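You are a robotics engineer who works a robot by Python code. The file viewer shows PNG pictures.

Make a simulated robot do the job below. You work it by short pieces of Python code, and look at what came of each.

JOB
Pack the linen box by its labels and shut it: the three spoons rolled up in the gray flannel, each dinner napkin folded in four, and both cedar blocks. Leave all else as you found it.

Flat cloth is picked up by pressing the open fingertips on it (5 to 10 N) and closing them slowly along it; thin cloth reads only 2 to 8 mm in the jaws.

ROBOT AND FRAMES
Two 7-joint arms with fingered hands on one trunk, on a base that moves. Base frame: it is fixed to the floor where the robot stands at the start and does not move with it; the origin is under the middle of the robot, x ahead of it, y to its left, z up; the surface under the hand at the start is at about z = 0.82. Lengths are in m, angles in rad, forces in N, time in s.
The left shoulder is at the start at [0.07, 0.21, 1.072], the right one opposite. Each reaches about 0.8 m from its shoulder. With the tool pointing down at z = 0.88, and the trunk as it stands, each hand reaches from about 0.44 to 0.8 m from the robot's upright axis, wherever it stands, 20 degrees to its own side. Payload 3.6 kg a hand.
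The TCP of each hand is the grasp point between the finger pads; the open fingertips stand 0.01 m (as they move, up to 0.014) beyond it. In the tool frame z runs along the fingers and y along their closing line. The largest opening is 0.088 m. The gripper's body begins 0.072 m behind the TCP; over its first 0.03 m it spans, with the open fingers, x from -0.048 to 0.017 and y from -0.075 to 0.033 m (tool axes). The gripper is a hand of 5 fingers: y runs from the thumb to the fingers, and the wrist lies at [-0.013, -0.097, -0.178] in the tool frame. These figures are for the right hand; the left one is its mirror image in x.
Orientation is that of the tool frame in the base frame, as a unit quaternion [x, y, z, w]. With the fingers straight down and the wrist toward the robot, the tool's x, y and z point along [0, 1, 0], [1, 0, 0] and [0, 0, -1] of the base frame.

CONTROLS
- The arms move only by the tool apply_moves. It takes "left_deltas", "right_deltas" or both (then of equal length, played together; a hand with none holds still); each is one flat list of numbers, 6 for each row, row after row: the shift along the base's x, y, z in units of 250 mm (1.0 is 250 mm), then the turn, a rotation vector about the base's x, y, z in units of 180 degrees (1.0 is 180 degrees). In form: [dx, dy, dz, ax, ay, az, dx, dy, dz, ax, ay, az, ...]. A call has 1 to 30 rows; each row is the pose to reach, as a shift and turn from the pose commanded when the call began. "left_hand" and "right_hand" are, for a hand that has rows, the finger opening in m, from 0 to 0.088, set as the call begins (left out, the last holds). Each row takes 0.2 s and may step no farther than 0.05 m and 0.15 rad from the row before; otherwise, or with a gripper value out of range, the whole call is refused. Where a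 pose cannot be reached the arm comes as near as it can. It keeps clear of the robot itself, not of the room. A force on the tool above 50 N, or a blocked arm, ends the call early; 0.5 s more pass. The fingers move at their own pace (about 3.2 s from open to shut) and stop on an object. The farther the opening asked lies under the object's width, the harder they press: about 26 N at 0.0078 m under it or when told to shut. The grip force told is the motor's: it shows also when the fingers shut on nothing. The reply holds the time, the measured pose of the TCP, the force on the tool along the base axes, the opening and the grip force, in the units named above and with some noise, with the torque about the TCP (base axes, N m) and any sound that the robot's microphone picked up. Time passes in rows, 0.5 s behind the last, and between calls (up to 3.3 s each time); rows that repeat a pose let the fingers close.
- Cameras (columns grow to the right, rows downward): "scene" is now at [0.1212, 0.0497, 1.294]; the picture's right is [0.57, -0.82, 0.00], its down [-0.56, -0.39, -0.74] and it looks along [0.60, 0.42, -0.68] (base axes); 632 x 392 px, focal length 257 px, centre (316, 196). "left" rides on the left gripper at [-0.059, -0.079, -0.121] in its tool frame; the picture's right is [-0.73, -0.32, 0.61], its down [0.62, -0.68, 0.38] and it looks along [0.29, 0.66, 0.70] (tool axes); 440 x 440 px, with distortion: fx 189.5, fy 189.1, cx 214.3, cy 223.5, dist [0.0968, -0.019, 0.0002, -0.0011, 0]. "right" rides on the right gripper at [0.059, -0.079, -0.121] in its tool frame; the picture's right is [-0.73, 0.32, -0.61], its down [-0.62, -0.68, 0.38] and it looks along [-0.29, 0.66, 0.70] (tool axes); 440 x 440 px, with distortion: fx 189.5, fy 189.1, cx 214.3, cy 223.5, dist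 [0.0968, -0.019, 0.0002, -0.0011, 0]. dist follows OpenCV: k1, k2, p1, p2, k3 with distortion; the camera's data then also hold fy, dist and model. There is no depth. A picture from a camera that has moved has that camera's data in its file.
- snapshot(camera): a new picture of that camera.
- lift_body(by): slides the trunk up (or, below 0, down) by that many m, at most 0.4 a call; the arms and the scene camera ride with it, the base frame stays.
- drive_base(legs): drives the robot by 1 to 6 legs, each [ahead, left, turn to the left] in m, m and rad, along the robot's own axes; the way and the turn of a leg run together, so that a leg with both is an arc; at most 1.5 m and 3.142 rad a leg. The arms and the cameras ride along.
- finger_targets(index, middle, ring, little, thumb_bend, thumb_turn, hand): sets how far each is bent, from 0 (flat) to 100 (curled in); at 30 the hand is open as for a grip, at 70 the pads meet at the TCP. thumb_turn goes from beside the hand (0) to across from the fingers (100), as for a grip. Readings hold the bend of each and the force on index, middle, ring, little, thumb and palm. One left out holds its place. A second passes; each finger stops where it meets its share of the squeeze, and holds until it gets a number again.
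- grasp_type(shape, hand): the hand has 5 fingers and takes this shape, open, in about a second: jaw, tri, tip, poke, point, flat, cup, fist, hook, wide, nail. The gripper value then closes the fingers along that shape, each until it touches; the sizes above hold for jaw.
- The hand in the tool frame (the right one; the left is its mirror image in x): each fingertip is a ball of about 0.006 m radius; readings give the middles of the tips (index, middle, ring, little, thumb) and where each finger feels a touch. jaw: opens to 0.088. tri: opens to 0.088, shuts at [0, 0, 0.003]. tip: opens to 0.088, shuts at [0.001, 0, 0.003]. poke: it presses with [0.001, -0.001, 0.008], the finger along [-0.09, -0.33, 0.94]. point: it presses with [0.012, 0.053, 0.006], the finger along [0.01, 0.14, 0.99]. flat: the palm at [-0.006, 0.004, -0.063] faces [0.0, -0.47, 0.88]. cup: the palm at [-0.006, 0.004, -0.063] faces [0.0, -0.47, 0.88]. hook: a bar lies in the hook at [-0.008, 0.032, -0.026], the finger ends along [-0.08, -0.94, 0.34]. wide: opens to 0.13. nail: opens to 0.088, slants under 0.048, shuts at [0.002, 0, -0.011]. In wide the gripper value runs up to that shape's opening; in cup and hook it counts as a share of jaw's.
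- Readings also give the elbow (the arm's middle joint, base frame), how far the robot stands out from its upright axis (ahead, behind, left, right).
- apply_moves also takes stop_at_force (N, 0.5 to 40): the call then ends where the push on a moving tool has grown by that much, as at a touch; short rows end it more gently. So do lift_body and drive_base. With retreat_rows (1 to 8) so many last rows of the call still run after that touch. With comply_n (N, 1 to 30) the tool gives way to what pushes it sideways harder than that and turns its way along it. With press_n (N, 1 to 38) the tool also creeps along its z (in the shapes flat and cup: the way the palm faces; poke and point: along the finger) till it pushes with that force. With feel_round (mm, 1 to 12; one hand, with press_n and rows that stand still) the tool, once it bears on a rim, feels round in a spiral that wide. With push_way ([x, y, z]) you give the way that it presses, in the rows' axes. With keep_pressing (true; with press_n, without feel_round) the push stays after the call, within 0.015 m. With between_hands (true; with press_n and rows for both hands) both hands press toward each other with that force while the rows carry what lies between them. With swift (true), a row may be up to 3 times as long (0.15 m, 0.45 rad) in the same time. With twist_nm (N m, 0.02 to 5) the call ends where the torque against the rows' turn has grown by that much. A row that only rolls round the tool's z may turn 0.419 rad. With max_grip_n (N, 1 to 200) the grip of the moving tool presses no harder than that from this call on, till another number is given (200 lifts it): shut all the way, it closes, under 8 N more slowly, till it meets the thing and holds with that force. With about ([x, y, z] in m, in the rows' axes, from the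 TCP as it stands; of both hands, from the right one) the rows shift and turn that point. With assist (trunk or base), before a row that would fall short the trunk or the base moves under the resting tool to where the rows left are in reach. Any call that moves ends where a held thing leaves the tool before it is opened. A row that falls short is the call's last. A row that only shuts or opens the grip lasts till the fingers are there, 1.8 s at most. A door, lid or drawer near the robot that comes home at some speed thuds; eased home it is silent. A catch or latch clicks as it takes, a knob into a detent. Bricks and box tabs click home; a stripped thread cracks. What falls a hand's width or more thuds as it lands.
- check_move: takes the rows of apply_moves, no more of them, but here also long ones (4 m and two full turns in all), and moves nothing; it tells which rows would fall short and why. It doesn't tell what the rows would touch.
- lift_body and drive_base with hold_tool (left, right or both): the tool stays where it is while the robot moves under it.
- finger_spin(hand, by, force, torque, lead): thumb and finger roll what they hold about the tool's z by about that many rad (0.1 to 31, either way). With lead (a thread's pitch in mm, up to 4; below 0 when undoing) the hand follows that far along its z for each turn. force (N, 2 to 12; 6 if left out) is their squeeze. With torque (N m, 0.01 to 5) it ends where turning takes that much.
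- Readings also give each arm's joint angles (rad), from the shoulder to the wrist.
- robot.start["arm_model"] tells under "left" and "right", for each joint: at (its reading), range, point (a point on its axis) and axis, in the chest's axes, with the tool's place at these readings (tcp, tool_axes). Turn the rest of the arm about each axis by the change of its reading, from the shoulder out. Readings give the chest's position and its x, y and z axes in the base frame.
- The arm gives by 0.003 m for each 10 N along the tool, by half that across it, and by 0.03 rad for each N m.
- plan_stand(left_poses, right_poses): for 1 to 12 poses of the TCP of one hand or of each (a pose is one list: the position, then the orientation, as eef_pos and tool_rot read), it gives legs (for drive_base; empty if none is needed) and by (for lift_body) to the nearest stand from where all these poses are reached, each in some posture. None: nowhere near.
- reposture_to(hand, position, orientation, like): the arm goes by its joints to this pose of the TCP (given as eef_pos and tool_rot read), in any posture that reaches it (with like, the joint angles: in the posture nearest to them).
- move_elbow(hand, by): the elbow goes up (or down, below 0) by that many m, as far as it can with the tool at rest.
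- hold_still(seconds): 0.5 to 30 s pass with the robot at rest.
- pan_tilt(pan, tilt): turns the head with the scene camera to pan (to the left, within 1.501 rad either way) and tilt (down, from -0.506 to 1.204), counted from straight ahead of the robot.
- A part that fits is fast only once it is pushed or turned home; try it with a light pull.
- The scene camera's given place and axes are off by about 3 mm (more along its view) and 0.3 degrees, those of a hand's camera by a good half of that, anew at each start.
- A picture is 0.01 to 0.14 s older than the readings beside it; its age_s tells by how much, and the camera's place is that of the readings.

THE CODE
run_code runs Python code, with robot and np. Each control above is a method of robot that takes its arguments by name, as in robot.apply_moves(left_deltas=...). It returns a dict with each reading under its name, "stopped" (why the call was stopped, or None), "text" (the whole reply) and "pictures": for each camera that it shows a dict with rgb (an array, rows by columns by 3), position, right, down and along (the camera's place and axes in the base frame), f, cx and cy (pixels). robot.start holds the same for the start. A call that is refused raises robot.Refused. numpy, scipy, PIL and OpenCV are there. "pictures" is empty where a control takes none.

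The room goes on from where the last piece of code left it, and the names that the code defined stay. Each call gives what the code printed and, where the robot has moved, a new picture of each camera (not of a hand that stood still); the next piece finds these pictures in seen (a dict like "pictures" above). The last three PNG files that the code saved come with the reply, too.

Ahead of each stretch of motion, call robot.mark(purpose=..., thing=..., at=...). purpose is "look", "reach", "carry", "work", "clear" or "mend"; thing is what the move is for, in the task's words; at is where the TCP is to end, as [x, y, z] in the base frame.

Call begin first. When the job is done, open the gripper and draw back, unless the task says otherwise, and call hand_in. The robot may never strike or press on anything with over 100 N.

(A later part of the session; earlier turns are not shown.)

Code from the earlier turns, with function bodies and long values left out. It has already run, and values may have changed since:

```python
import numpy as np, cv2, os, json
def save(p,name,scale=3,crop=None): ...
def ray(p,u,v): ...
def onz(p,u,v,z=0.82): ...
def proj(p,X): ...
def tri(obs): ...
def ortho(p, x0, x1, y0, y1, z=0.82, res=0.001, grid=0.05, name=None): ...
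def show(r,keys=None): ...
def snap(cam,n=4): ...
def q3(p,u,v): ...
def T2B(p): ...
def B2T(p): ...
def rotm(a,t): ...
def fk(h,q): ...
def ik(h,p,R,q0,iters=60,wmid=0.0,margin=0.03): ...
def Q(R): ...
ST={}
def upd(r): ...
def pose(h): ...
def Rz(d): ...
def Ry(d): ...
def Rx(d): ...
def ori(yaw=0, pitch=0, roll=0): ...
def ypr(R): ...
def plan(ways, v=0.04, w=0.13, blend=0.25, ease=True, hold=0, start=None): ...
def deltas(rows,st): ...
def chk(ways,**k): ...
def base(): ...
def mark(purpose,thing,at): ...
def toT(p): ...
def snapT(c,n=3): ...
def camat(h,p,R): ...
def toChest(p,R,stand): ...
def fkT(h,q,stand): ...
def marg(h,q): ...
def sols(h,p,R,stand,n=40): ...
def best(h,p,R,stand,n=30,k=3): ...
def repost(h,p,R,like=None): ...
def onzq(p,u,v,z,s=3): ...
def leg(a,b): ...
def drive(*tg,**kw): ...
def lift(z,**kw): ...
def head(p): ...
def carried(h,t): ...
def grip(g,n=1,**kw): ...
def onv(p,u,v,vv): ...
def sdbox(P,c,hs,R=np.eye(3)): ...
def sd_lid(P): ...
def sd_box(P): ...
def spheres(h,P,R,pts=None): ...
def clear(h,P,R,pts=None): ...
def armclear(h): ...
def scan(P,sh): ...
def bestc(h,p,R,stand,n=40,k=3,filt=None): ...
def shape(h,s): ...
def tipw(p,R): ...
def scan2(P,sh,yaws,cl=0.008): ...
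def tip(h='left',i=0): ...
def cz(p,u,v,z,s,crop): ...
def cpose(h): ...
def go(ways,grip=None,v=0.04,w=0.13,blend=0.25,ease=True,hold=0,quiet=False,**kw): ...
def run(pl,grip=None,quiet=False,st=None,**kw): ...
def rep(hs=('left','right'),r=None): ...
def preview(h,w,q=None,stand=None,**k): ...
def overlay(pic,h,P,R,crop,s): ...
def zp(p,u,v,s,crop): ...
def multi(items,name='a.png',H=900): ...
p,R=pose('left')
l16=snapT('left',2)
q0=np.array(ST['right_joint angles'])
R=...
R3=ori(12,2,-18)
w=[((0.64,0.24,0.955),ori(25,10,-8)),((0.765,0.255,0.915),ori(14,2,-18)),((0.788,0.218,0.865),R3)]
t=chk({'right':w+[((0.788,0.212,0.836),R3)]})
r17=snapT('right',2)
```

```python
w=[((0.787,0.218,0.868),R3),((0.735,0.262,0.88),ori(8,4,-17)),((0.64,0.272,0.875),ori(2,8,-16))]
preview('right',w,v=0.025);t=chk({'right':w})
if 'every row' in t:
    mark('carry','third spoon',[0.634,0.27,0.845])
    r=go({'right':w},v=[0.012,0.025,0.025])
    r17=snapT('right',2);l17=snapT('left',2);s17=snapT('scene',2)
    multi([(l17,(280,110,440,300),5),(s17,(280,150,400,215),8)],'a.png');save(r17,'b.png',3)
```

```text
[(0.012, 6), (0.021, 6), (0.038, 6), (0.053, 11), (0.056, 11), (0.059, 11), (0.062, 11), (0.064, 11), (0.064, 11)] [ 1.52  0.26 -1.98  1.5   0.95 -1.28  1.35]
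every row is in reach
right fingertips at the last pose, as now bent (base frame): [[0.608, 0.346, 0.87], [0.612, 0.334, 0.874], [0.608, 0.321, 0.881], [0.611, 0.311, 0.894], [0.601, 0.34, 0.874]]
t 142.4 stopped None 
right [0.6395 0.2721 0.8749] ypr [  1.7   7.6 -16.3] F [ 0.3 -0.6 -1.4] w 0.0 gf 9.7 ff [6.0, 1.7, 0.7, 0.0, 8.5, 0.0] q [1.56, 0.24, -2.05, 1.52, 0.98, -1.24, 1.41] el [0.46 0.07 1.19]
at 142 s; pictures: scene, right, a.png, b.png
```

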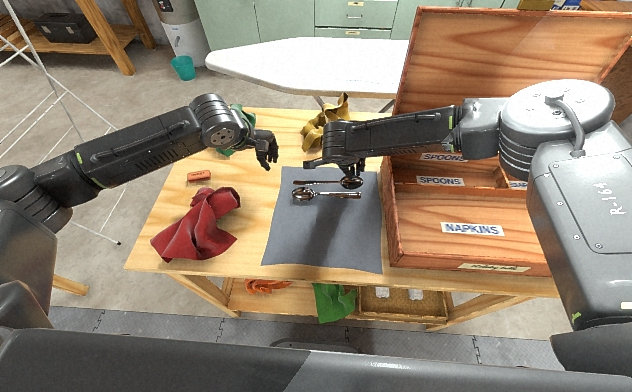

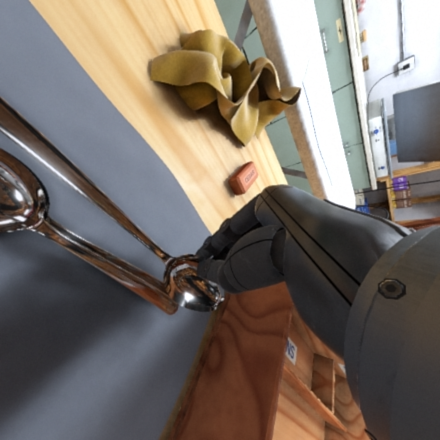

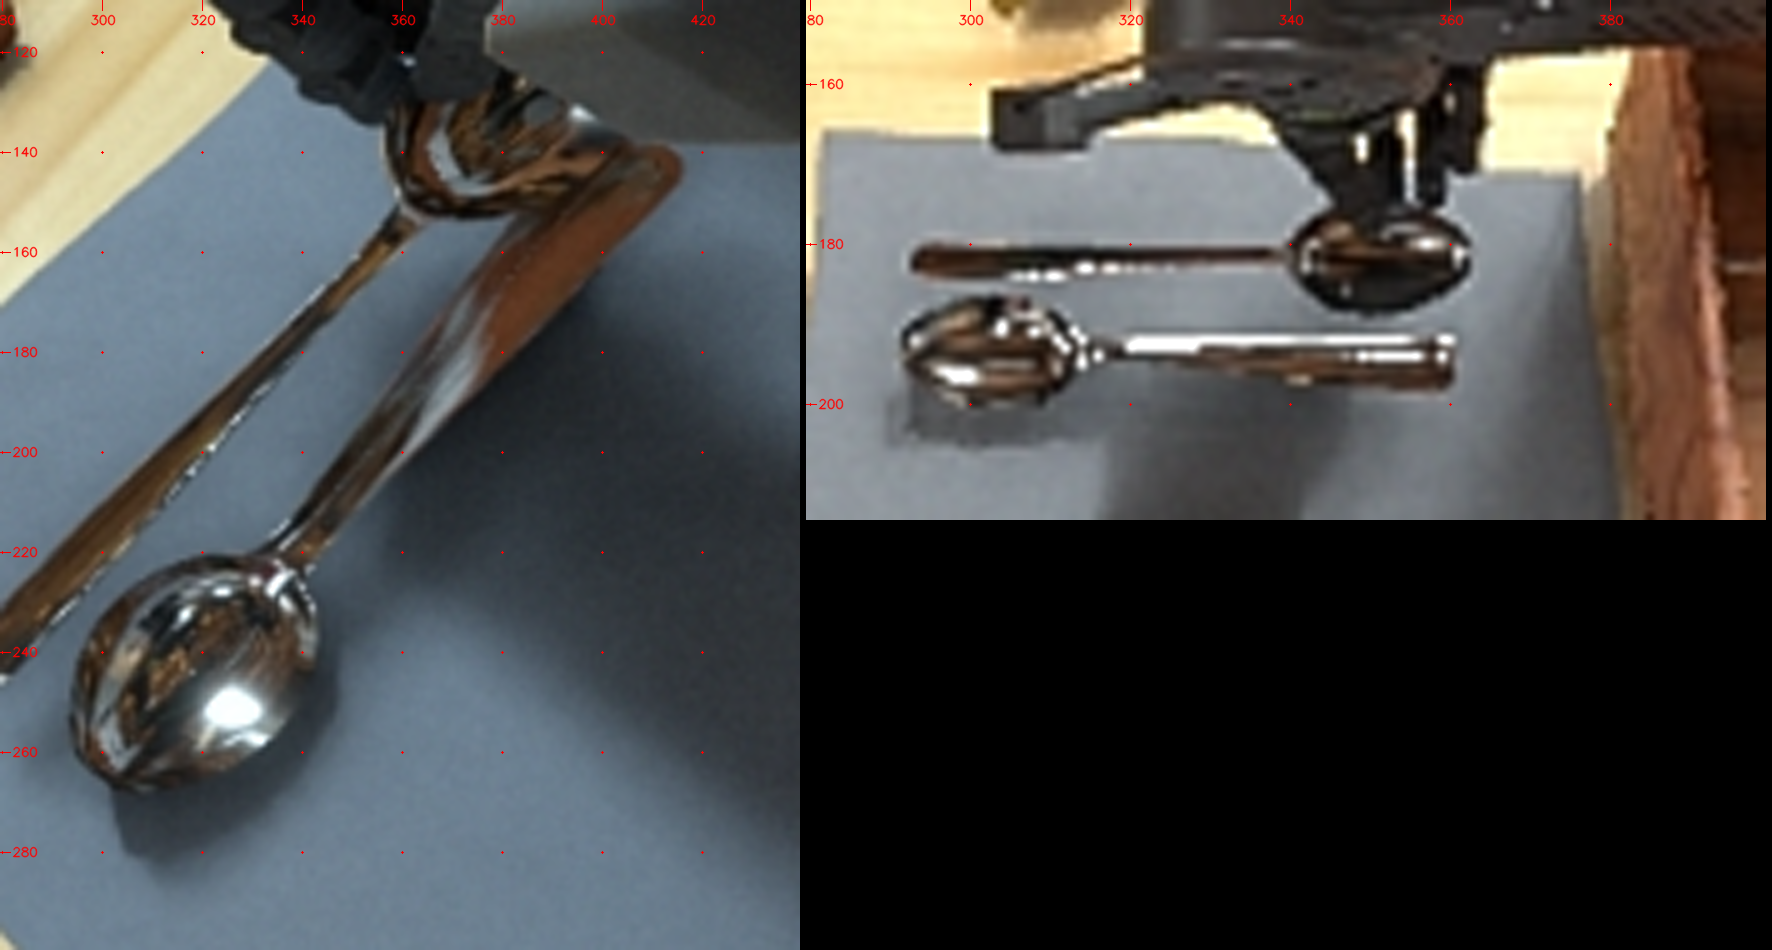

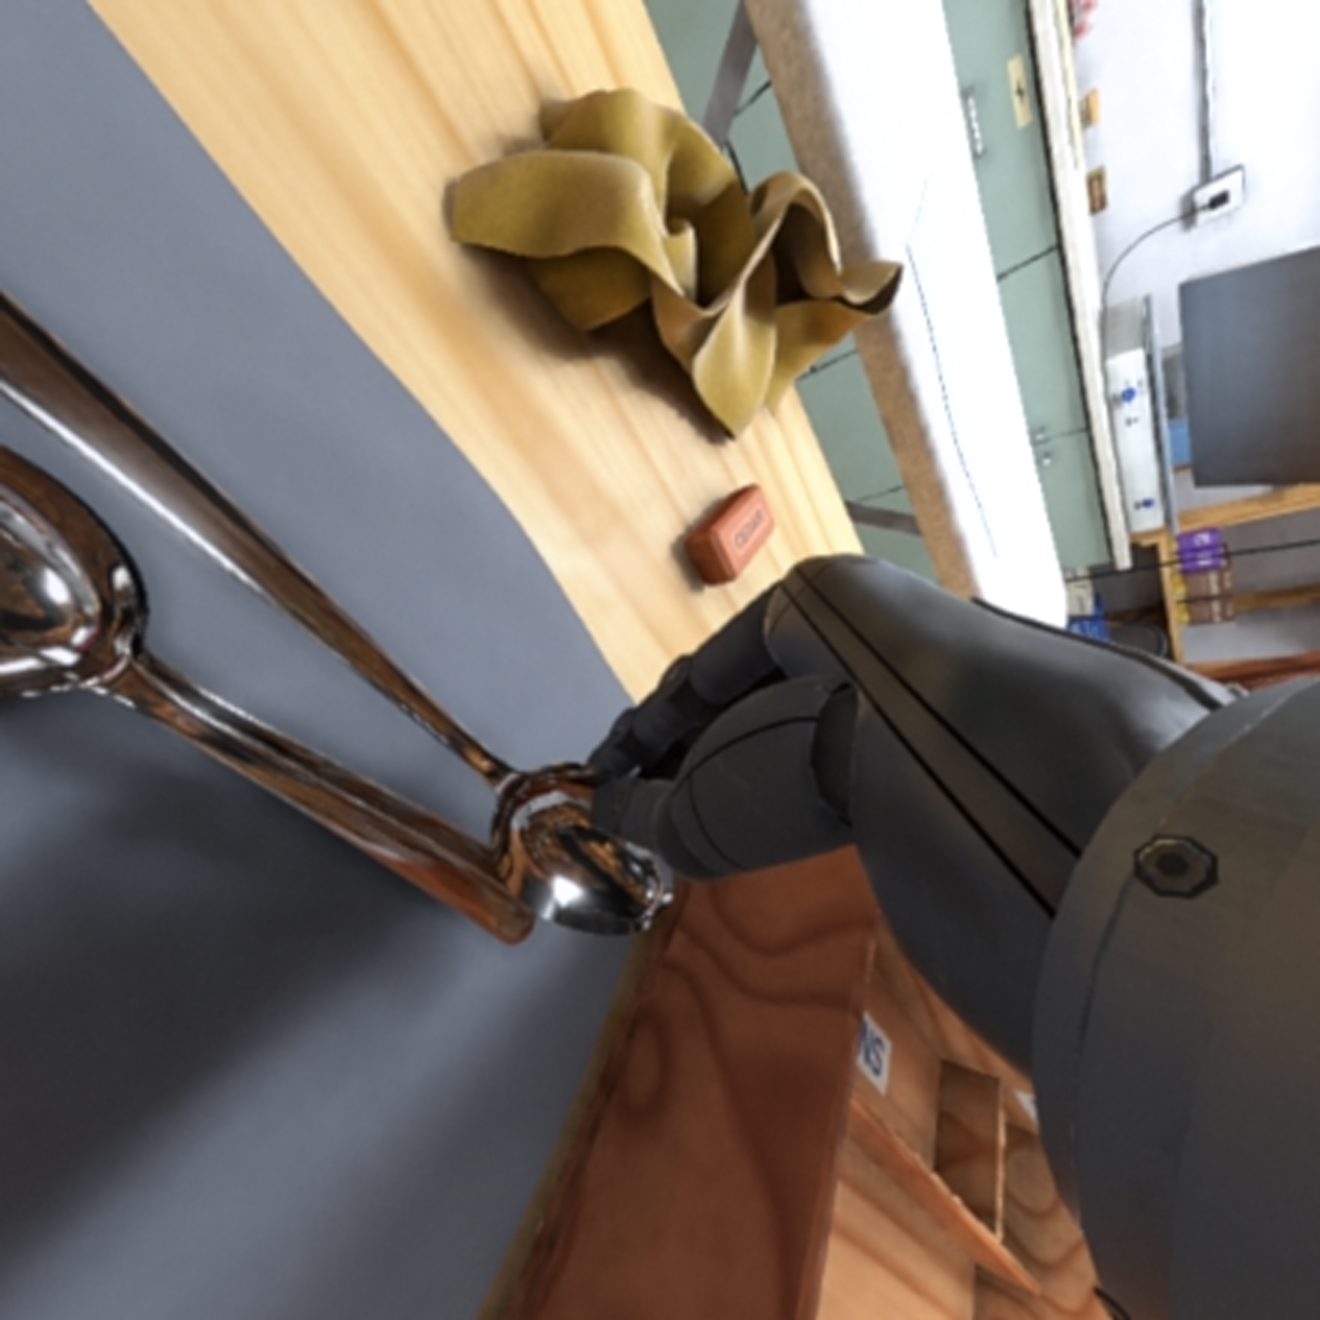

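```python
N3,e=tri([(l17,361,153),(s17,340,181.5),q3(r17,505,780)]);print(N3,e)
o,d=ray(s17,292.5,182)
for t in np.arange(0.64,0.76,0.01):
    X=o+d*t;print(X,round(np.linalg.norm(X-N3),3),proj(l17,X).round(),proj(r17,X).round())
multi([(l17,(230,180,360,300),6)],'a.png')
```

```text
[0.6236 0.2978 0.8648] [0.0015908347267136074, 0.0006917814486374653, 0.0019100292820808677]
[0.5891 0.4176 0.8998] 0.13 [[304. 247.]] [[-169.   50.]]
[0.595  0.4189 0.8919] 0.127 [[298. 247.]] [[-169.   40.]]
[0.6009 0.4202 0.8839] 0.126 [[292. 247.]] [[-144.   43.]]
[0.6069 0.4214 0.8759] 0.125 [[288. 246.]] [[-117.   49.]]
[0.6128 0.4227 0.868 ] 0.125 [[283. 246.]] [[-93.  56.]]
[0.6187 0.424  0.86  ] 0.126 [[279. 246.]] [[-73.  62.]]
[0.6246 0.4252 0.8521] 0.128 [[276. 246.]] [[-55.  67.]]
[0.6305 0.4265 0.8441] 0.131 [[273. 246.]] [[-41.  71.]]
[0.6364 0.4278 0.8361] 0.134 [[270. 246.]] [[-29.  75.]]
[0.6424 0.429  0.8282] 0.138 [[267. 245.]] [[-18.  78.]]
[0.6483 0.4303 0.8202] 0.142 [[265. 245.]] [[-9. 81.]]
[0.6542 0.4316 0.8122] 0.147 [[262. 245.]] [[-1. 84.]]
at 142 s; pictures: a.png
```

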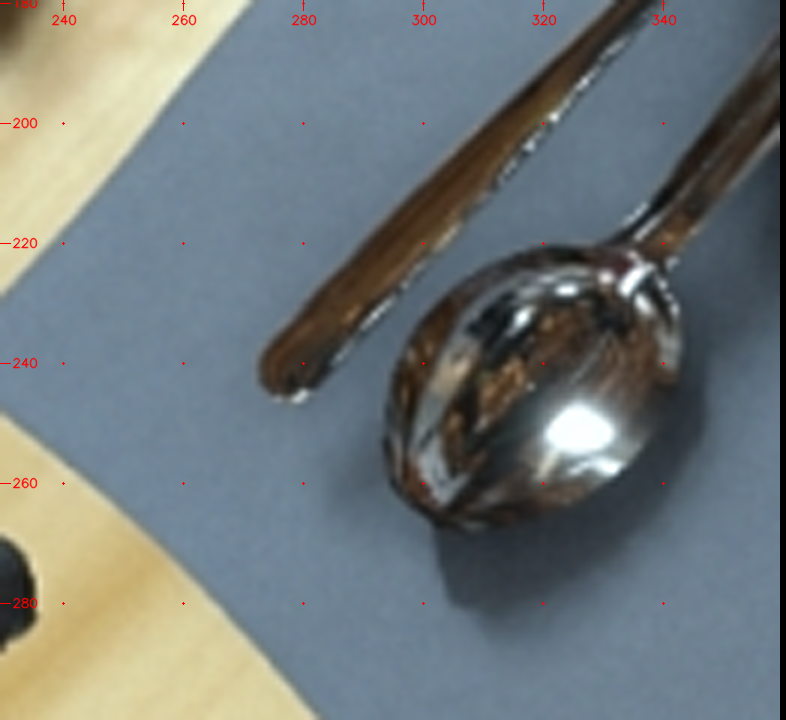

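```python
p,R=pose('right');D=Rz(1)@Rx(6)@Ry(8);tn=np.array([0.6035,0.289,0.840])
pt=tn+D@(p-N3);Rt=D@R;print(pt,ypr(Rt),tn+D@(np.array([0.625,0.425,0.852])-N3))
w=[(pt+[0,0,0.018],Rt),(pt,Rt)]
t=chk({'right':w})
if 'every row' in t:
    r=go({'right':w},v=[0.015,0.007])
    mark('clear','third spoon',pt+[0.03,0,0.06])
    r=grip({'right':0.016},n=2)
    p,R=pose('right')
    r=go({'right':[(p+[0.002,0,0.025],R),((0.67,0.27,0.89),ori(0,10,-5))]},v=[0.012,0.025])
    r17=snapT('right',2);l17=snapT('left',2);s17=snapT('scene',2)
    ortho(l17,0.53,0.75,0.15,0.5,z=0.832,res=0.0004,grid=0.02,name='a.png');save(s17,'b.png',8,(260,150,400,280))
```

```text
[0.6211 0.2629 0.845 ] [ 4.9 15.5 -9.9] [0.6009 0.4168 0.8405]
every row is in reach
right fingertips at the last pose, as now bent (base frame): [[0.588, 0.337, 0.839], [0.593, 0.323, 0.842], [0.59, 0.309, 0.85], [0.597, 0.3, 0.86], [0.581, 0.329, 0.845]]
t 144.2 stopped None 
right [0.6214 0.263  0.8448] ypr [ 4.9 15.5 -9.7] F [ 0.  -0.5 -1.4] w 0.0 gf 9.7 ff [6.9, 1.4, 0.7, 0.0, 8.6, 0.0] q [1.5, 0.32, -2.01, 1.51, 1.06, -1.13, 1.29] el [0.45 0.05 1.17]
t 145.7 stopped None 
right [0.6215 0.2629 0.8449] ypr [ 4.9 15.5 -9.7] F [ 0.1 -0.3 -1. ] w 0.0145 gf 0.0 ff [0.0, 0.0, 0.0, 0.0, 0.0, 0.0] q [1.5, 0.32, -2.01, 1.51, 1.06, -1.13, 1.29] el [0.45 0.05 1.17]
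t 147.4 stopped None 
right [0.6703 0.2699 0.8905] ypr [ 0.  10.2 -4.8] F [-0.2  0.  -1. ] w 0.0145 gf 0.1 ff [0.0, 0.0, 0.0, 0.0, 0.1, 0.0] q [1.55, 0.33, -1.95, 1.43, 1.09, -1.09, 1.29] el [0.45 0.05 1.19]
at 147 s; pictures: scene, right, a.png, b.png
```

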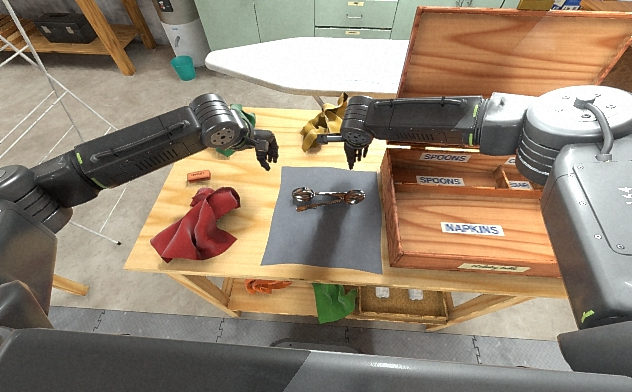

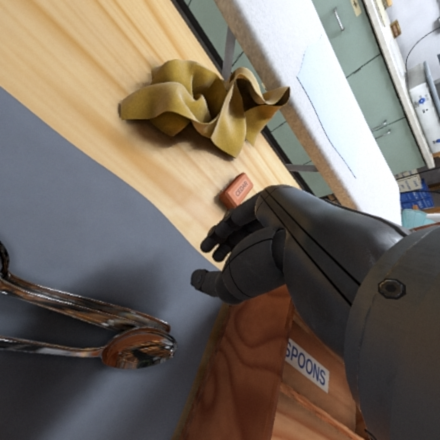

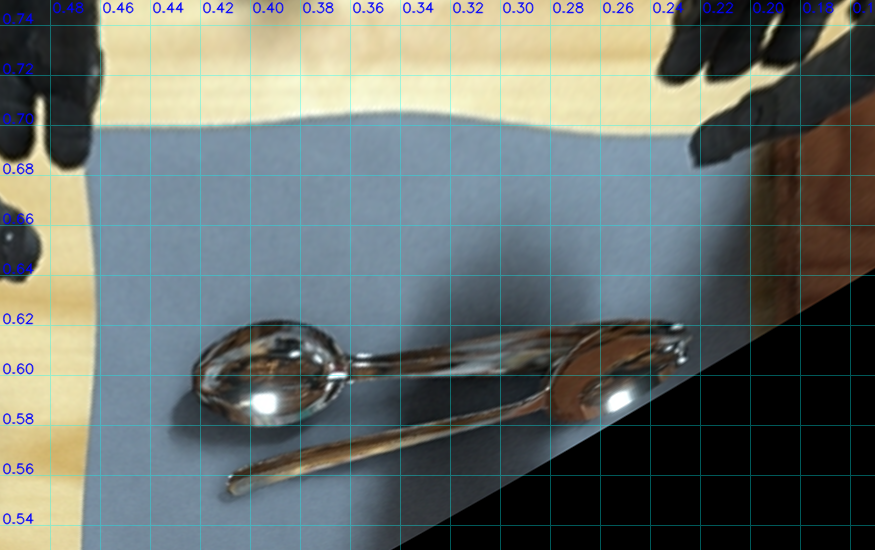

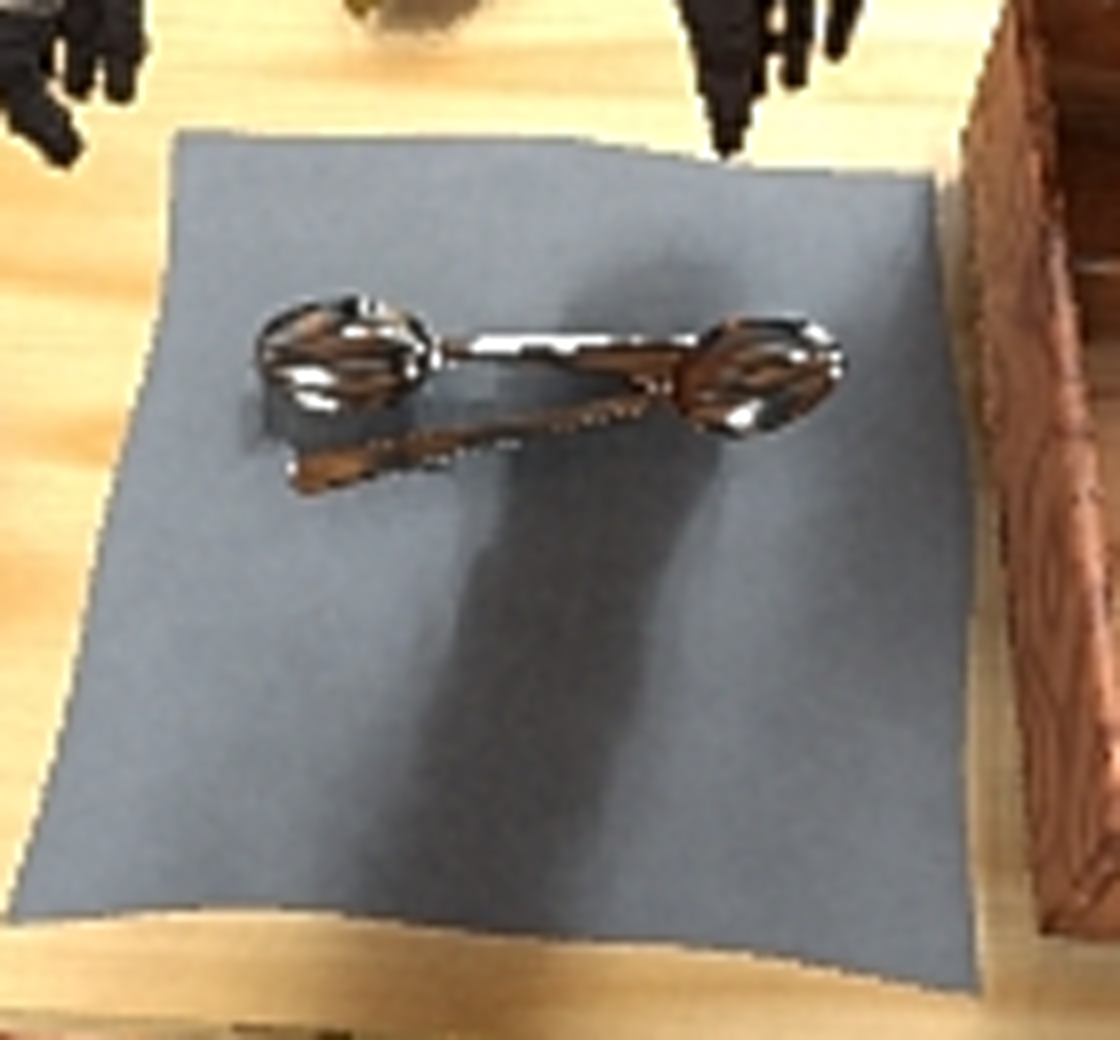

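```python
ortho(l17,0.64,0.74,0.15,0.5,z=0.8215,res=0.0003,grid=0.01,name='a.png')
ortho(r17,0.64,0.74,0.15,0.5,z=0.8215,res=0.0003,grid=0.01,name='b.png')
def gap(pl,Rl,pr,Rr_):
    A,ra=spheres('left',np.array(pl),Rl);B,rb=spheres('right',np.array(pr),Rr_)
    return (np.linalg.norm(A[:,None]-B[None],axis=2)-ra[:,None]-rb[None]).min()
vl,vr=0.42,0.243
def both(u,z,pitch=0,yl=-10,yr=4): return ((u,vl,z),ori(yl,pitch,0)),((u,vr,z),ori(yr,pitch,0))
seq=[both(0.681,0.86),both(0.681,0.83),both(0.66,0.865),both(0.61,0.875,-10),both(0.56,0.855,-25),both(0.55,0.835,-28)]
for a,b in seq: print(round(gap(*a,*b),3),clear('right',*b))
chk({'left':[a for a,b in seq],'right':[b for a,b in seq]},v=0.03)
```

```text
0.024 (np.float64(0.022680388402970108), 11)
0.024 (np.float64(0.021587667519950945), 8)
0.024 (np.float64(0.0230389688743956), 11)
0.029 (np.float64(0.027387975988057024), 11)
0.035 (np.float64(0.02074509336954858), 6)
0.036 (np.float64(0.0129935757133392), 6)
every row is in reach
left fingertips at the last pose, as now bent (base frame): [[0.513, 0.473, 0.838], [0.514, 0.487, 0.838], [0.514, 0.501, 0.842], [0.511, 0.514, 0.852], [0.487, 0.48, 0.825]]
right fingertips at the last pose, as now bent (base frame): [[0.531, 0.311, 0.838], [0.534, 0.297, 0.839], [0.535, 0.283, 0.841], [0.534, 0.27, 0.851], [0.507, 0.301, 0.826]]
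at 147 s; pictures: scene, a.png, b.png
```

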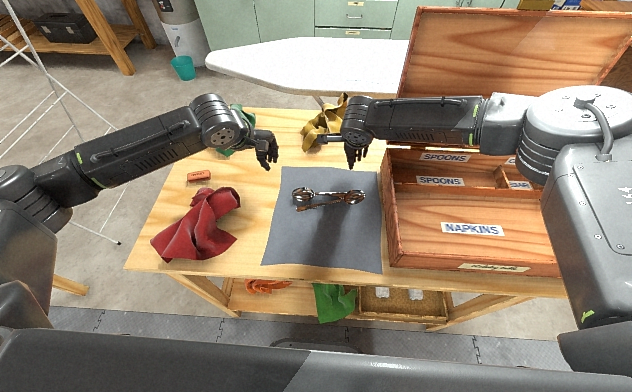

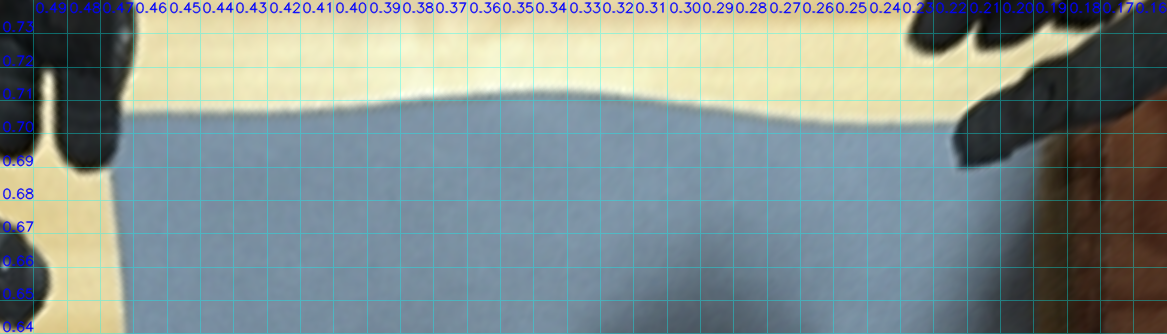

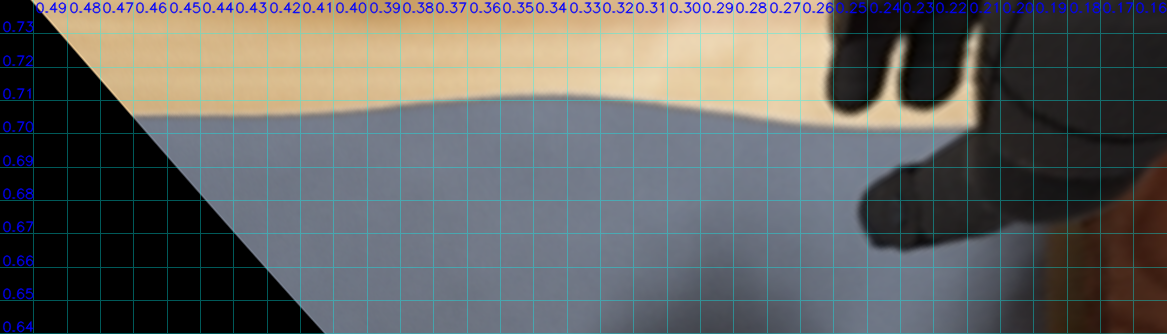

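```python
RL,RR=ori(-8),ori(4)
mark('reach','gray flannel',[0.68,0.33,0.83])
r=go({'left':[((0.681,0.425,0.87),RL),((0.681,0.42,0.833),RL)],'right':[((0.678,0.25,0.86),RR),((0.678,0.243,0.833),RR)]},grip={'left':0.03,'right':0.03},v=[0.03,0.012])
def still(hs,n,**kw): return run({h:[pose(h)]*n for h in hs},**kw)
r=still(['left','right'],5,press_n=7)
mark('work','gray flannel',[0.68,0.33,0.83])
r=still(['left','right'],4,grip={'left':0.0,'right':0.0},press_n=7,max_grip_n=20)
def look(n=2,sc_=True):
    global cs_,cl_,cr_
    cl_=snapT('left',n);cr_=snapT('right',n);cs_=snapT('scene',n)
look()
multi([(cl_,(120,150,330,360),4),(cr_,(110,150,320,360),4)],'a.png');save(cs_,'b.png',7,(250,130,410,280))
```

```text
t 149.5 stopped None 
left [0.681  0.4197 0.8332] ypr [-8.   0.3  0.3] F [ 0.4  0.1 -0.2] w 0.0271 gf 0.0 ff [0.1, 0.1, 0.0, 0.0, 0.0, 0.1] q [1.0, 0.5, -1.35, 1.48, 0.55, -1.04, 0.99] el [0.4  0.66 1.06]
right [0.6779 0.2424 0.8326] ypr [ 3.7 -0.1 -0.2] F [ 0.6  0.  -0.2] w 0.0285 gf 0.1 ff [0.0, 0.1, 0.0, 0.0, 0.0, 0.0] q [1.43, 0.44, -2.01, 1.49, 0.7, -0.85, 1.49] el [0.44 0.01 1.15]
t 151.1 stopped None 
left [0.681  0.4195 0.8304] ypr [-8.   0.   0.3] F [-0.   1.7  7. ] w 0.0295 gf 0.1 ff [0.1, 0.0, 0.0, 0.1, 0.0, 0.0] q [0.99, 0.5, -1.35, 1.46, 0.54, -1.03, 0.99] el [0.4  0.66 1.06]
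right [0.6777 0.2424 0.8299] ypr [ 3.7 -0.1 -0.2] F [ 0.2 -1.   7.4] w 0.0326 gf 5.3 ff [0.1, 0.0, 0.0, 0.0, 0.6, 0.0] q [1.42, 0.44, -2.01, 1.47, 0.7, -0.84, 1.48] el [0.44 0.01 1.15]
t 153.9 stopped None 
left [0.6804 0.4188 0.8307] ypr [-8.   0.1  0.2] F [-1.3 -0.9  6.3] w 0.0 gf 20.1 ff [0.0, 0.0, 0.1, 0.0, 0.2, 0.1] q [0.99, 0.5, -1.35, 1.46, 0.54, -1.03, 0.99] el [0.4  0.66 1.05]
right [0.6776 0.2423 0.8304] ypr [ 3.7 -0.5 -0. ] F [ 0.2 -0.5  7.8] w 0.0056 gf 20.2 ff [0.0, 0.0, 0.0, 0.0, 0.0, 0.1] q [1.41, 0.44, -2.01, 1.48, 0.69, -0.85, 1.49] el [0.44 0.01 1.15]
at 154 s; pictures: scene, right, left, a.png, b.png
```

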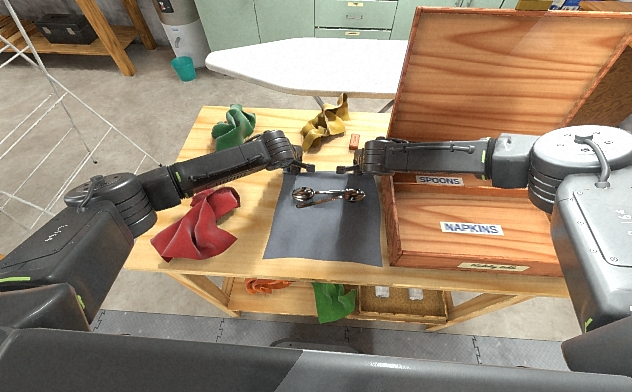

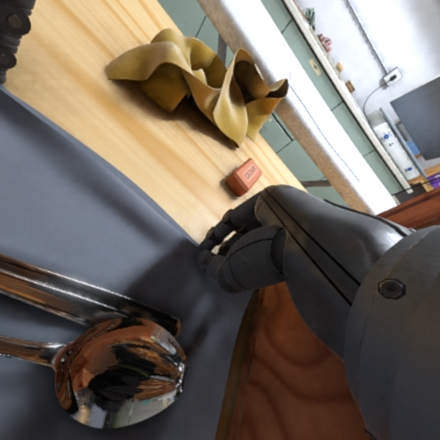

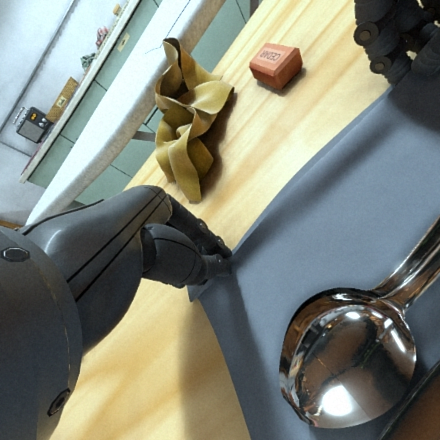

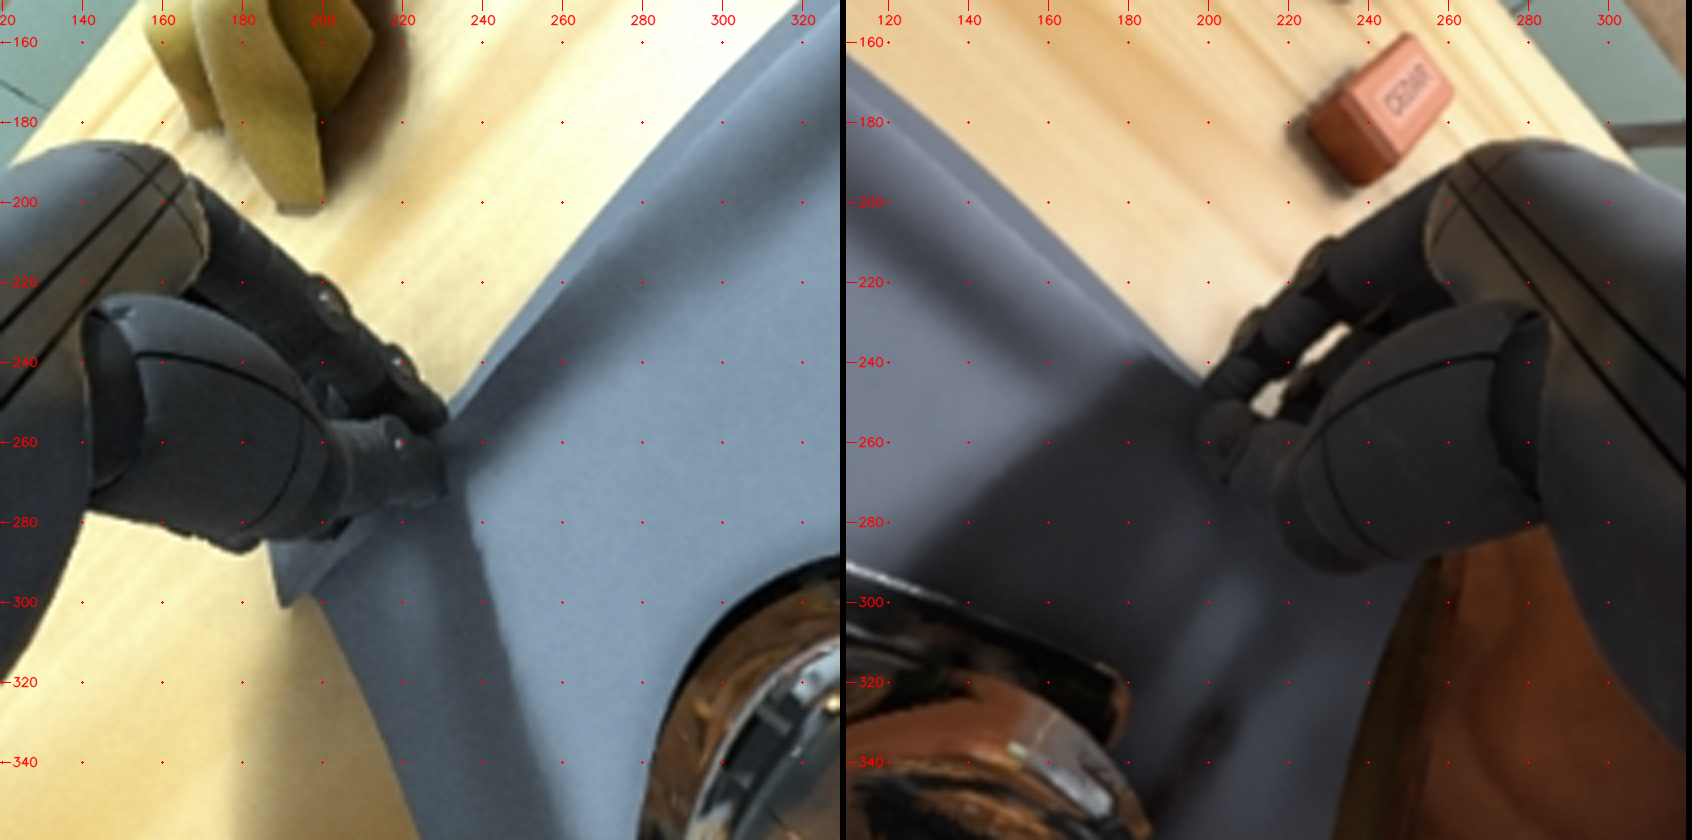

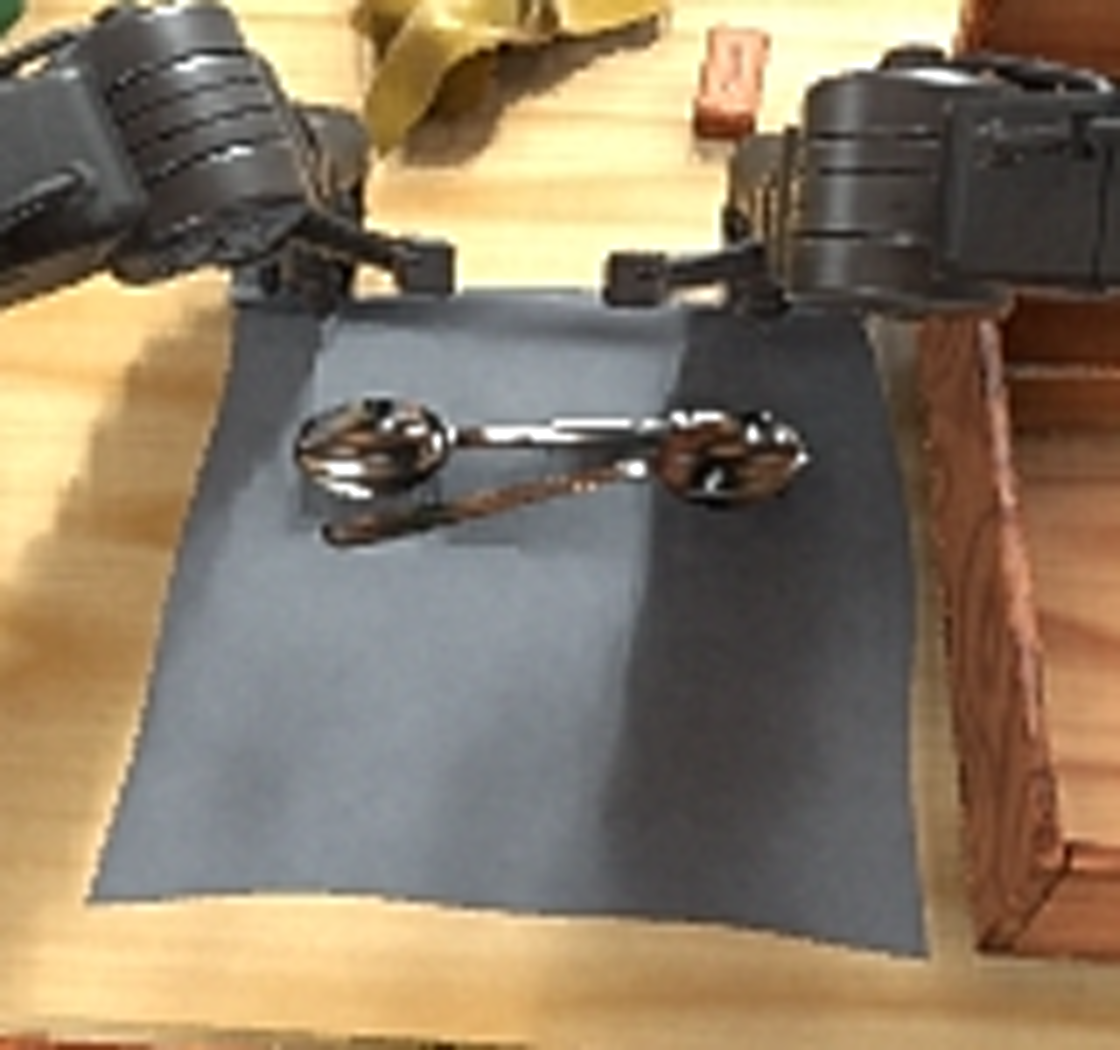

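```python
mark('work','gray flannel',[0.55,0.33,0.84])
r=go({'left':[((0.672,0.42,0.86),RL)],'right':[((0.669,0.243,0.86),RR)]},v=0.01)
look()
multi([(cl_,(120,100,440,420),3),(cr_,(0,100,320,420),3)],'a.png');save(cs_,'b.png',7,(250,130,410,280))
```

```text
t 155.8 stopped None 
left [0.6724 0.4202 0.86  ] ypr [-8.   0.1 -0.1] F [ 0.1 -0.3 -0.7] w 0.0 gf 20.3 ff [0.0, 0.0, 0.1, 0.0, 0.0, 0.0] q [1.01, 0.54, -1.32, 1.58, 0.57, -1.11, 1.0] el [0.39 0.67 1.06]
right [0.6697 0.2422 0.8597] ypr [ 4.2  0.5 -0.1] F [ 0.1  0.3 -0.7] w 0.004 gf 20.3 ff [0.0, 0.0, 0.1, 0.0, 0.0, 0.0] q [1.48, 0.48, -1.99, 1.58, 0.75, -0.91, 1.46] el [0.43 0.   1.17]
at 156 s; pictures: scene, right, left, a.png, b.png
```

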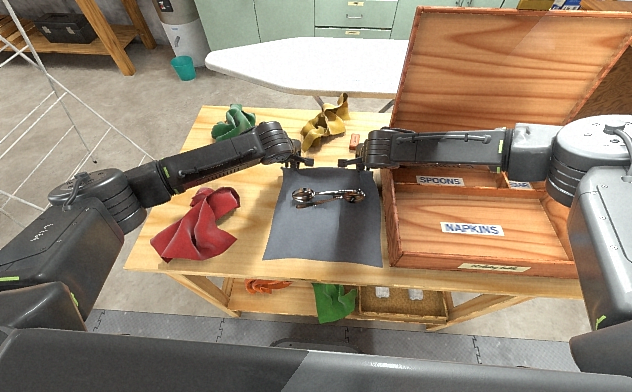

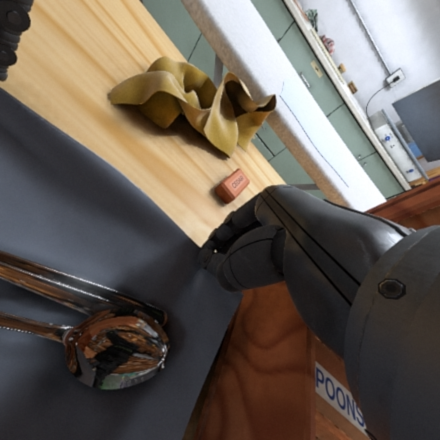

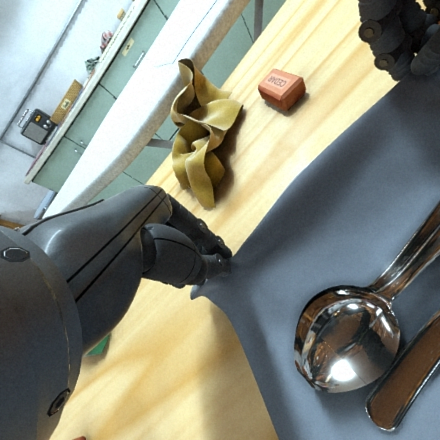

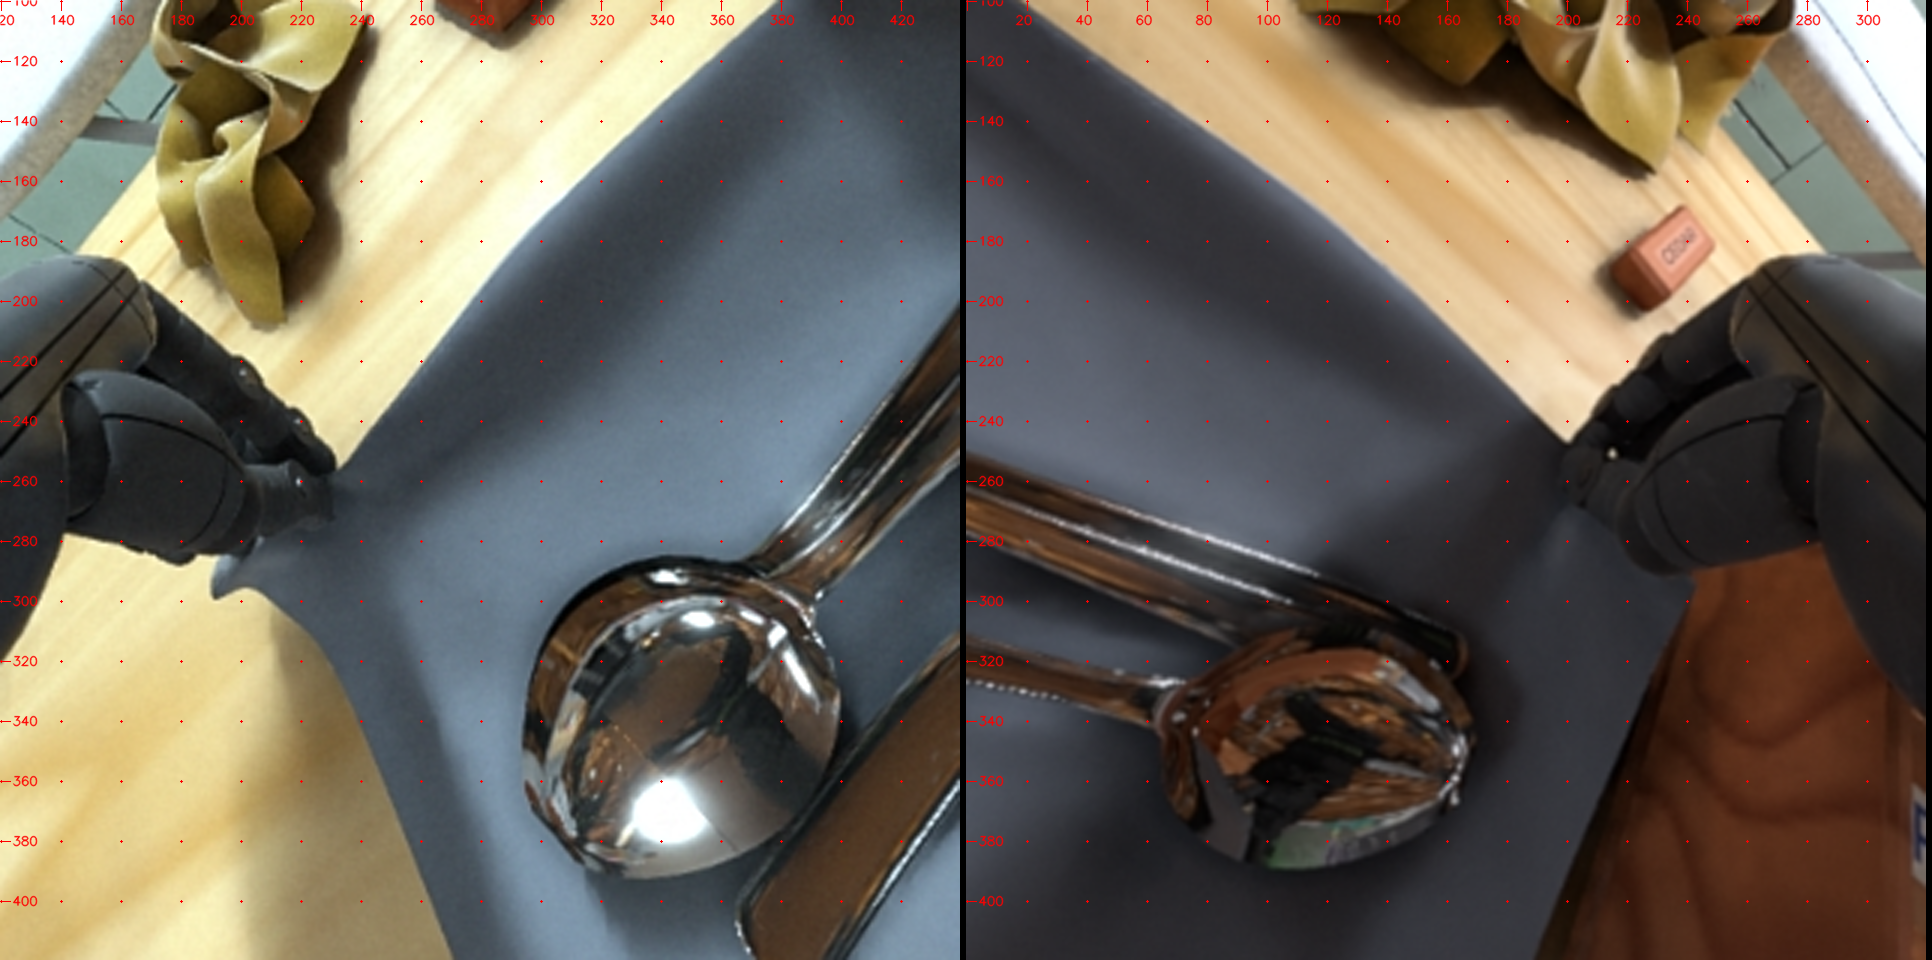

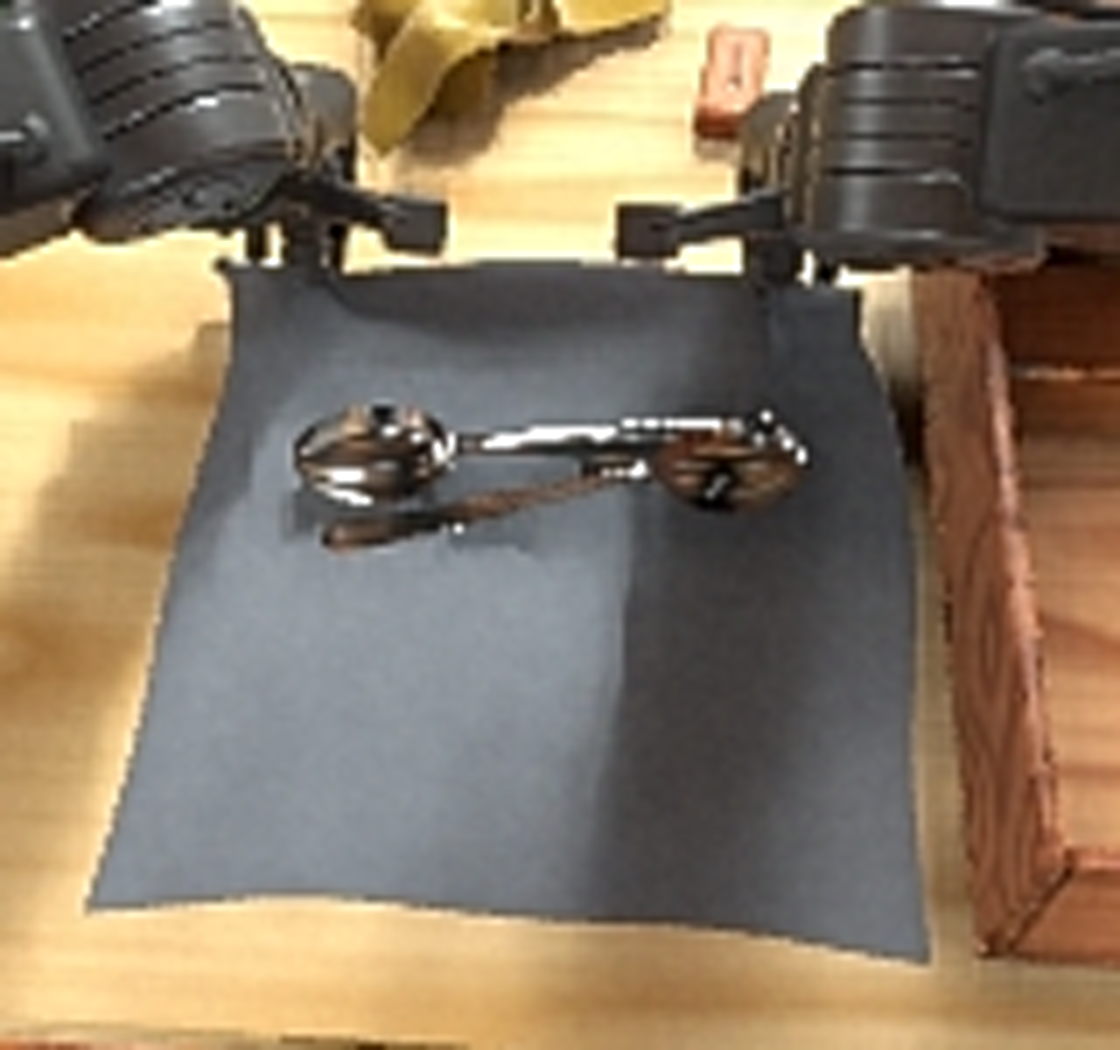

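```python
def two(pts,vl=0.42,vr=0.243,yl=-8,yr=4):
    return {'left':[((u,vl,z),ori(yl,p)) for u,z,p in pts],'right':[((u,vr,z),ori(yr,p)) for u,z,p in pts]}
r=go(two([(0.645,0.885,-4),(0.615,0.897,-10),(0.585,0.89,-15)]),v=0.009)
look()
multi([(cl_,(120,100,440,420),3),(cr_,(0,100,320,420),3)],'a.png');save(cs_,'b.png',7,(250,130,410,280))
```

```text
t 159.0 stopped None 
left [0.5852 0.4197 0.8902] ypr [ -7.8 -15.1   0. ] F [ 1.1  0.4 -0.2] w 0.0 gf 20.3 ff [0.0, 0.1, 0.0, 0.1, 0.1, 0.0] q [0.86, 0.74, -1.36, 2.1, 0.11, -1.26, 1.31] el [0.35 0.73 1.05]
right [0.5849 0.2431 0.8903] ypr [  4.1 -14.9  -0. ] F [ 0.6  0.  -0.1] w 0.004 gf 19.8 ff [0.1, 0.0, 0.0, 0.0, 0.1, 0.1] q [1.43, 0.64, -2.02, 2.09, 0.22, -1.26, 1.83] el [ 0.41 -0.04  1.16]
at 159 s; pictures: scene, right, left, a.png, b.png
```

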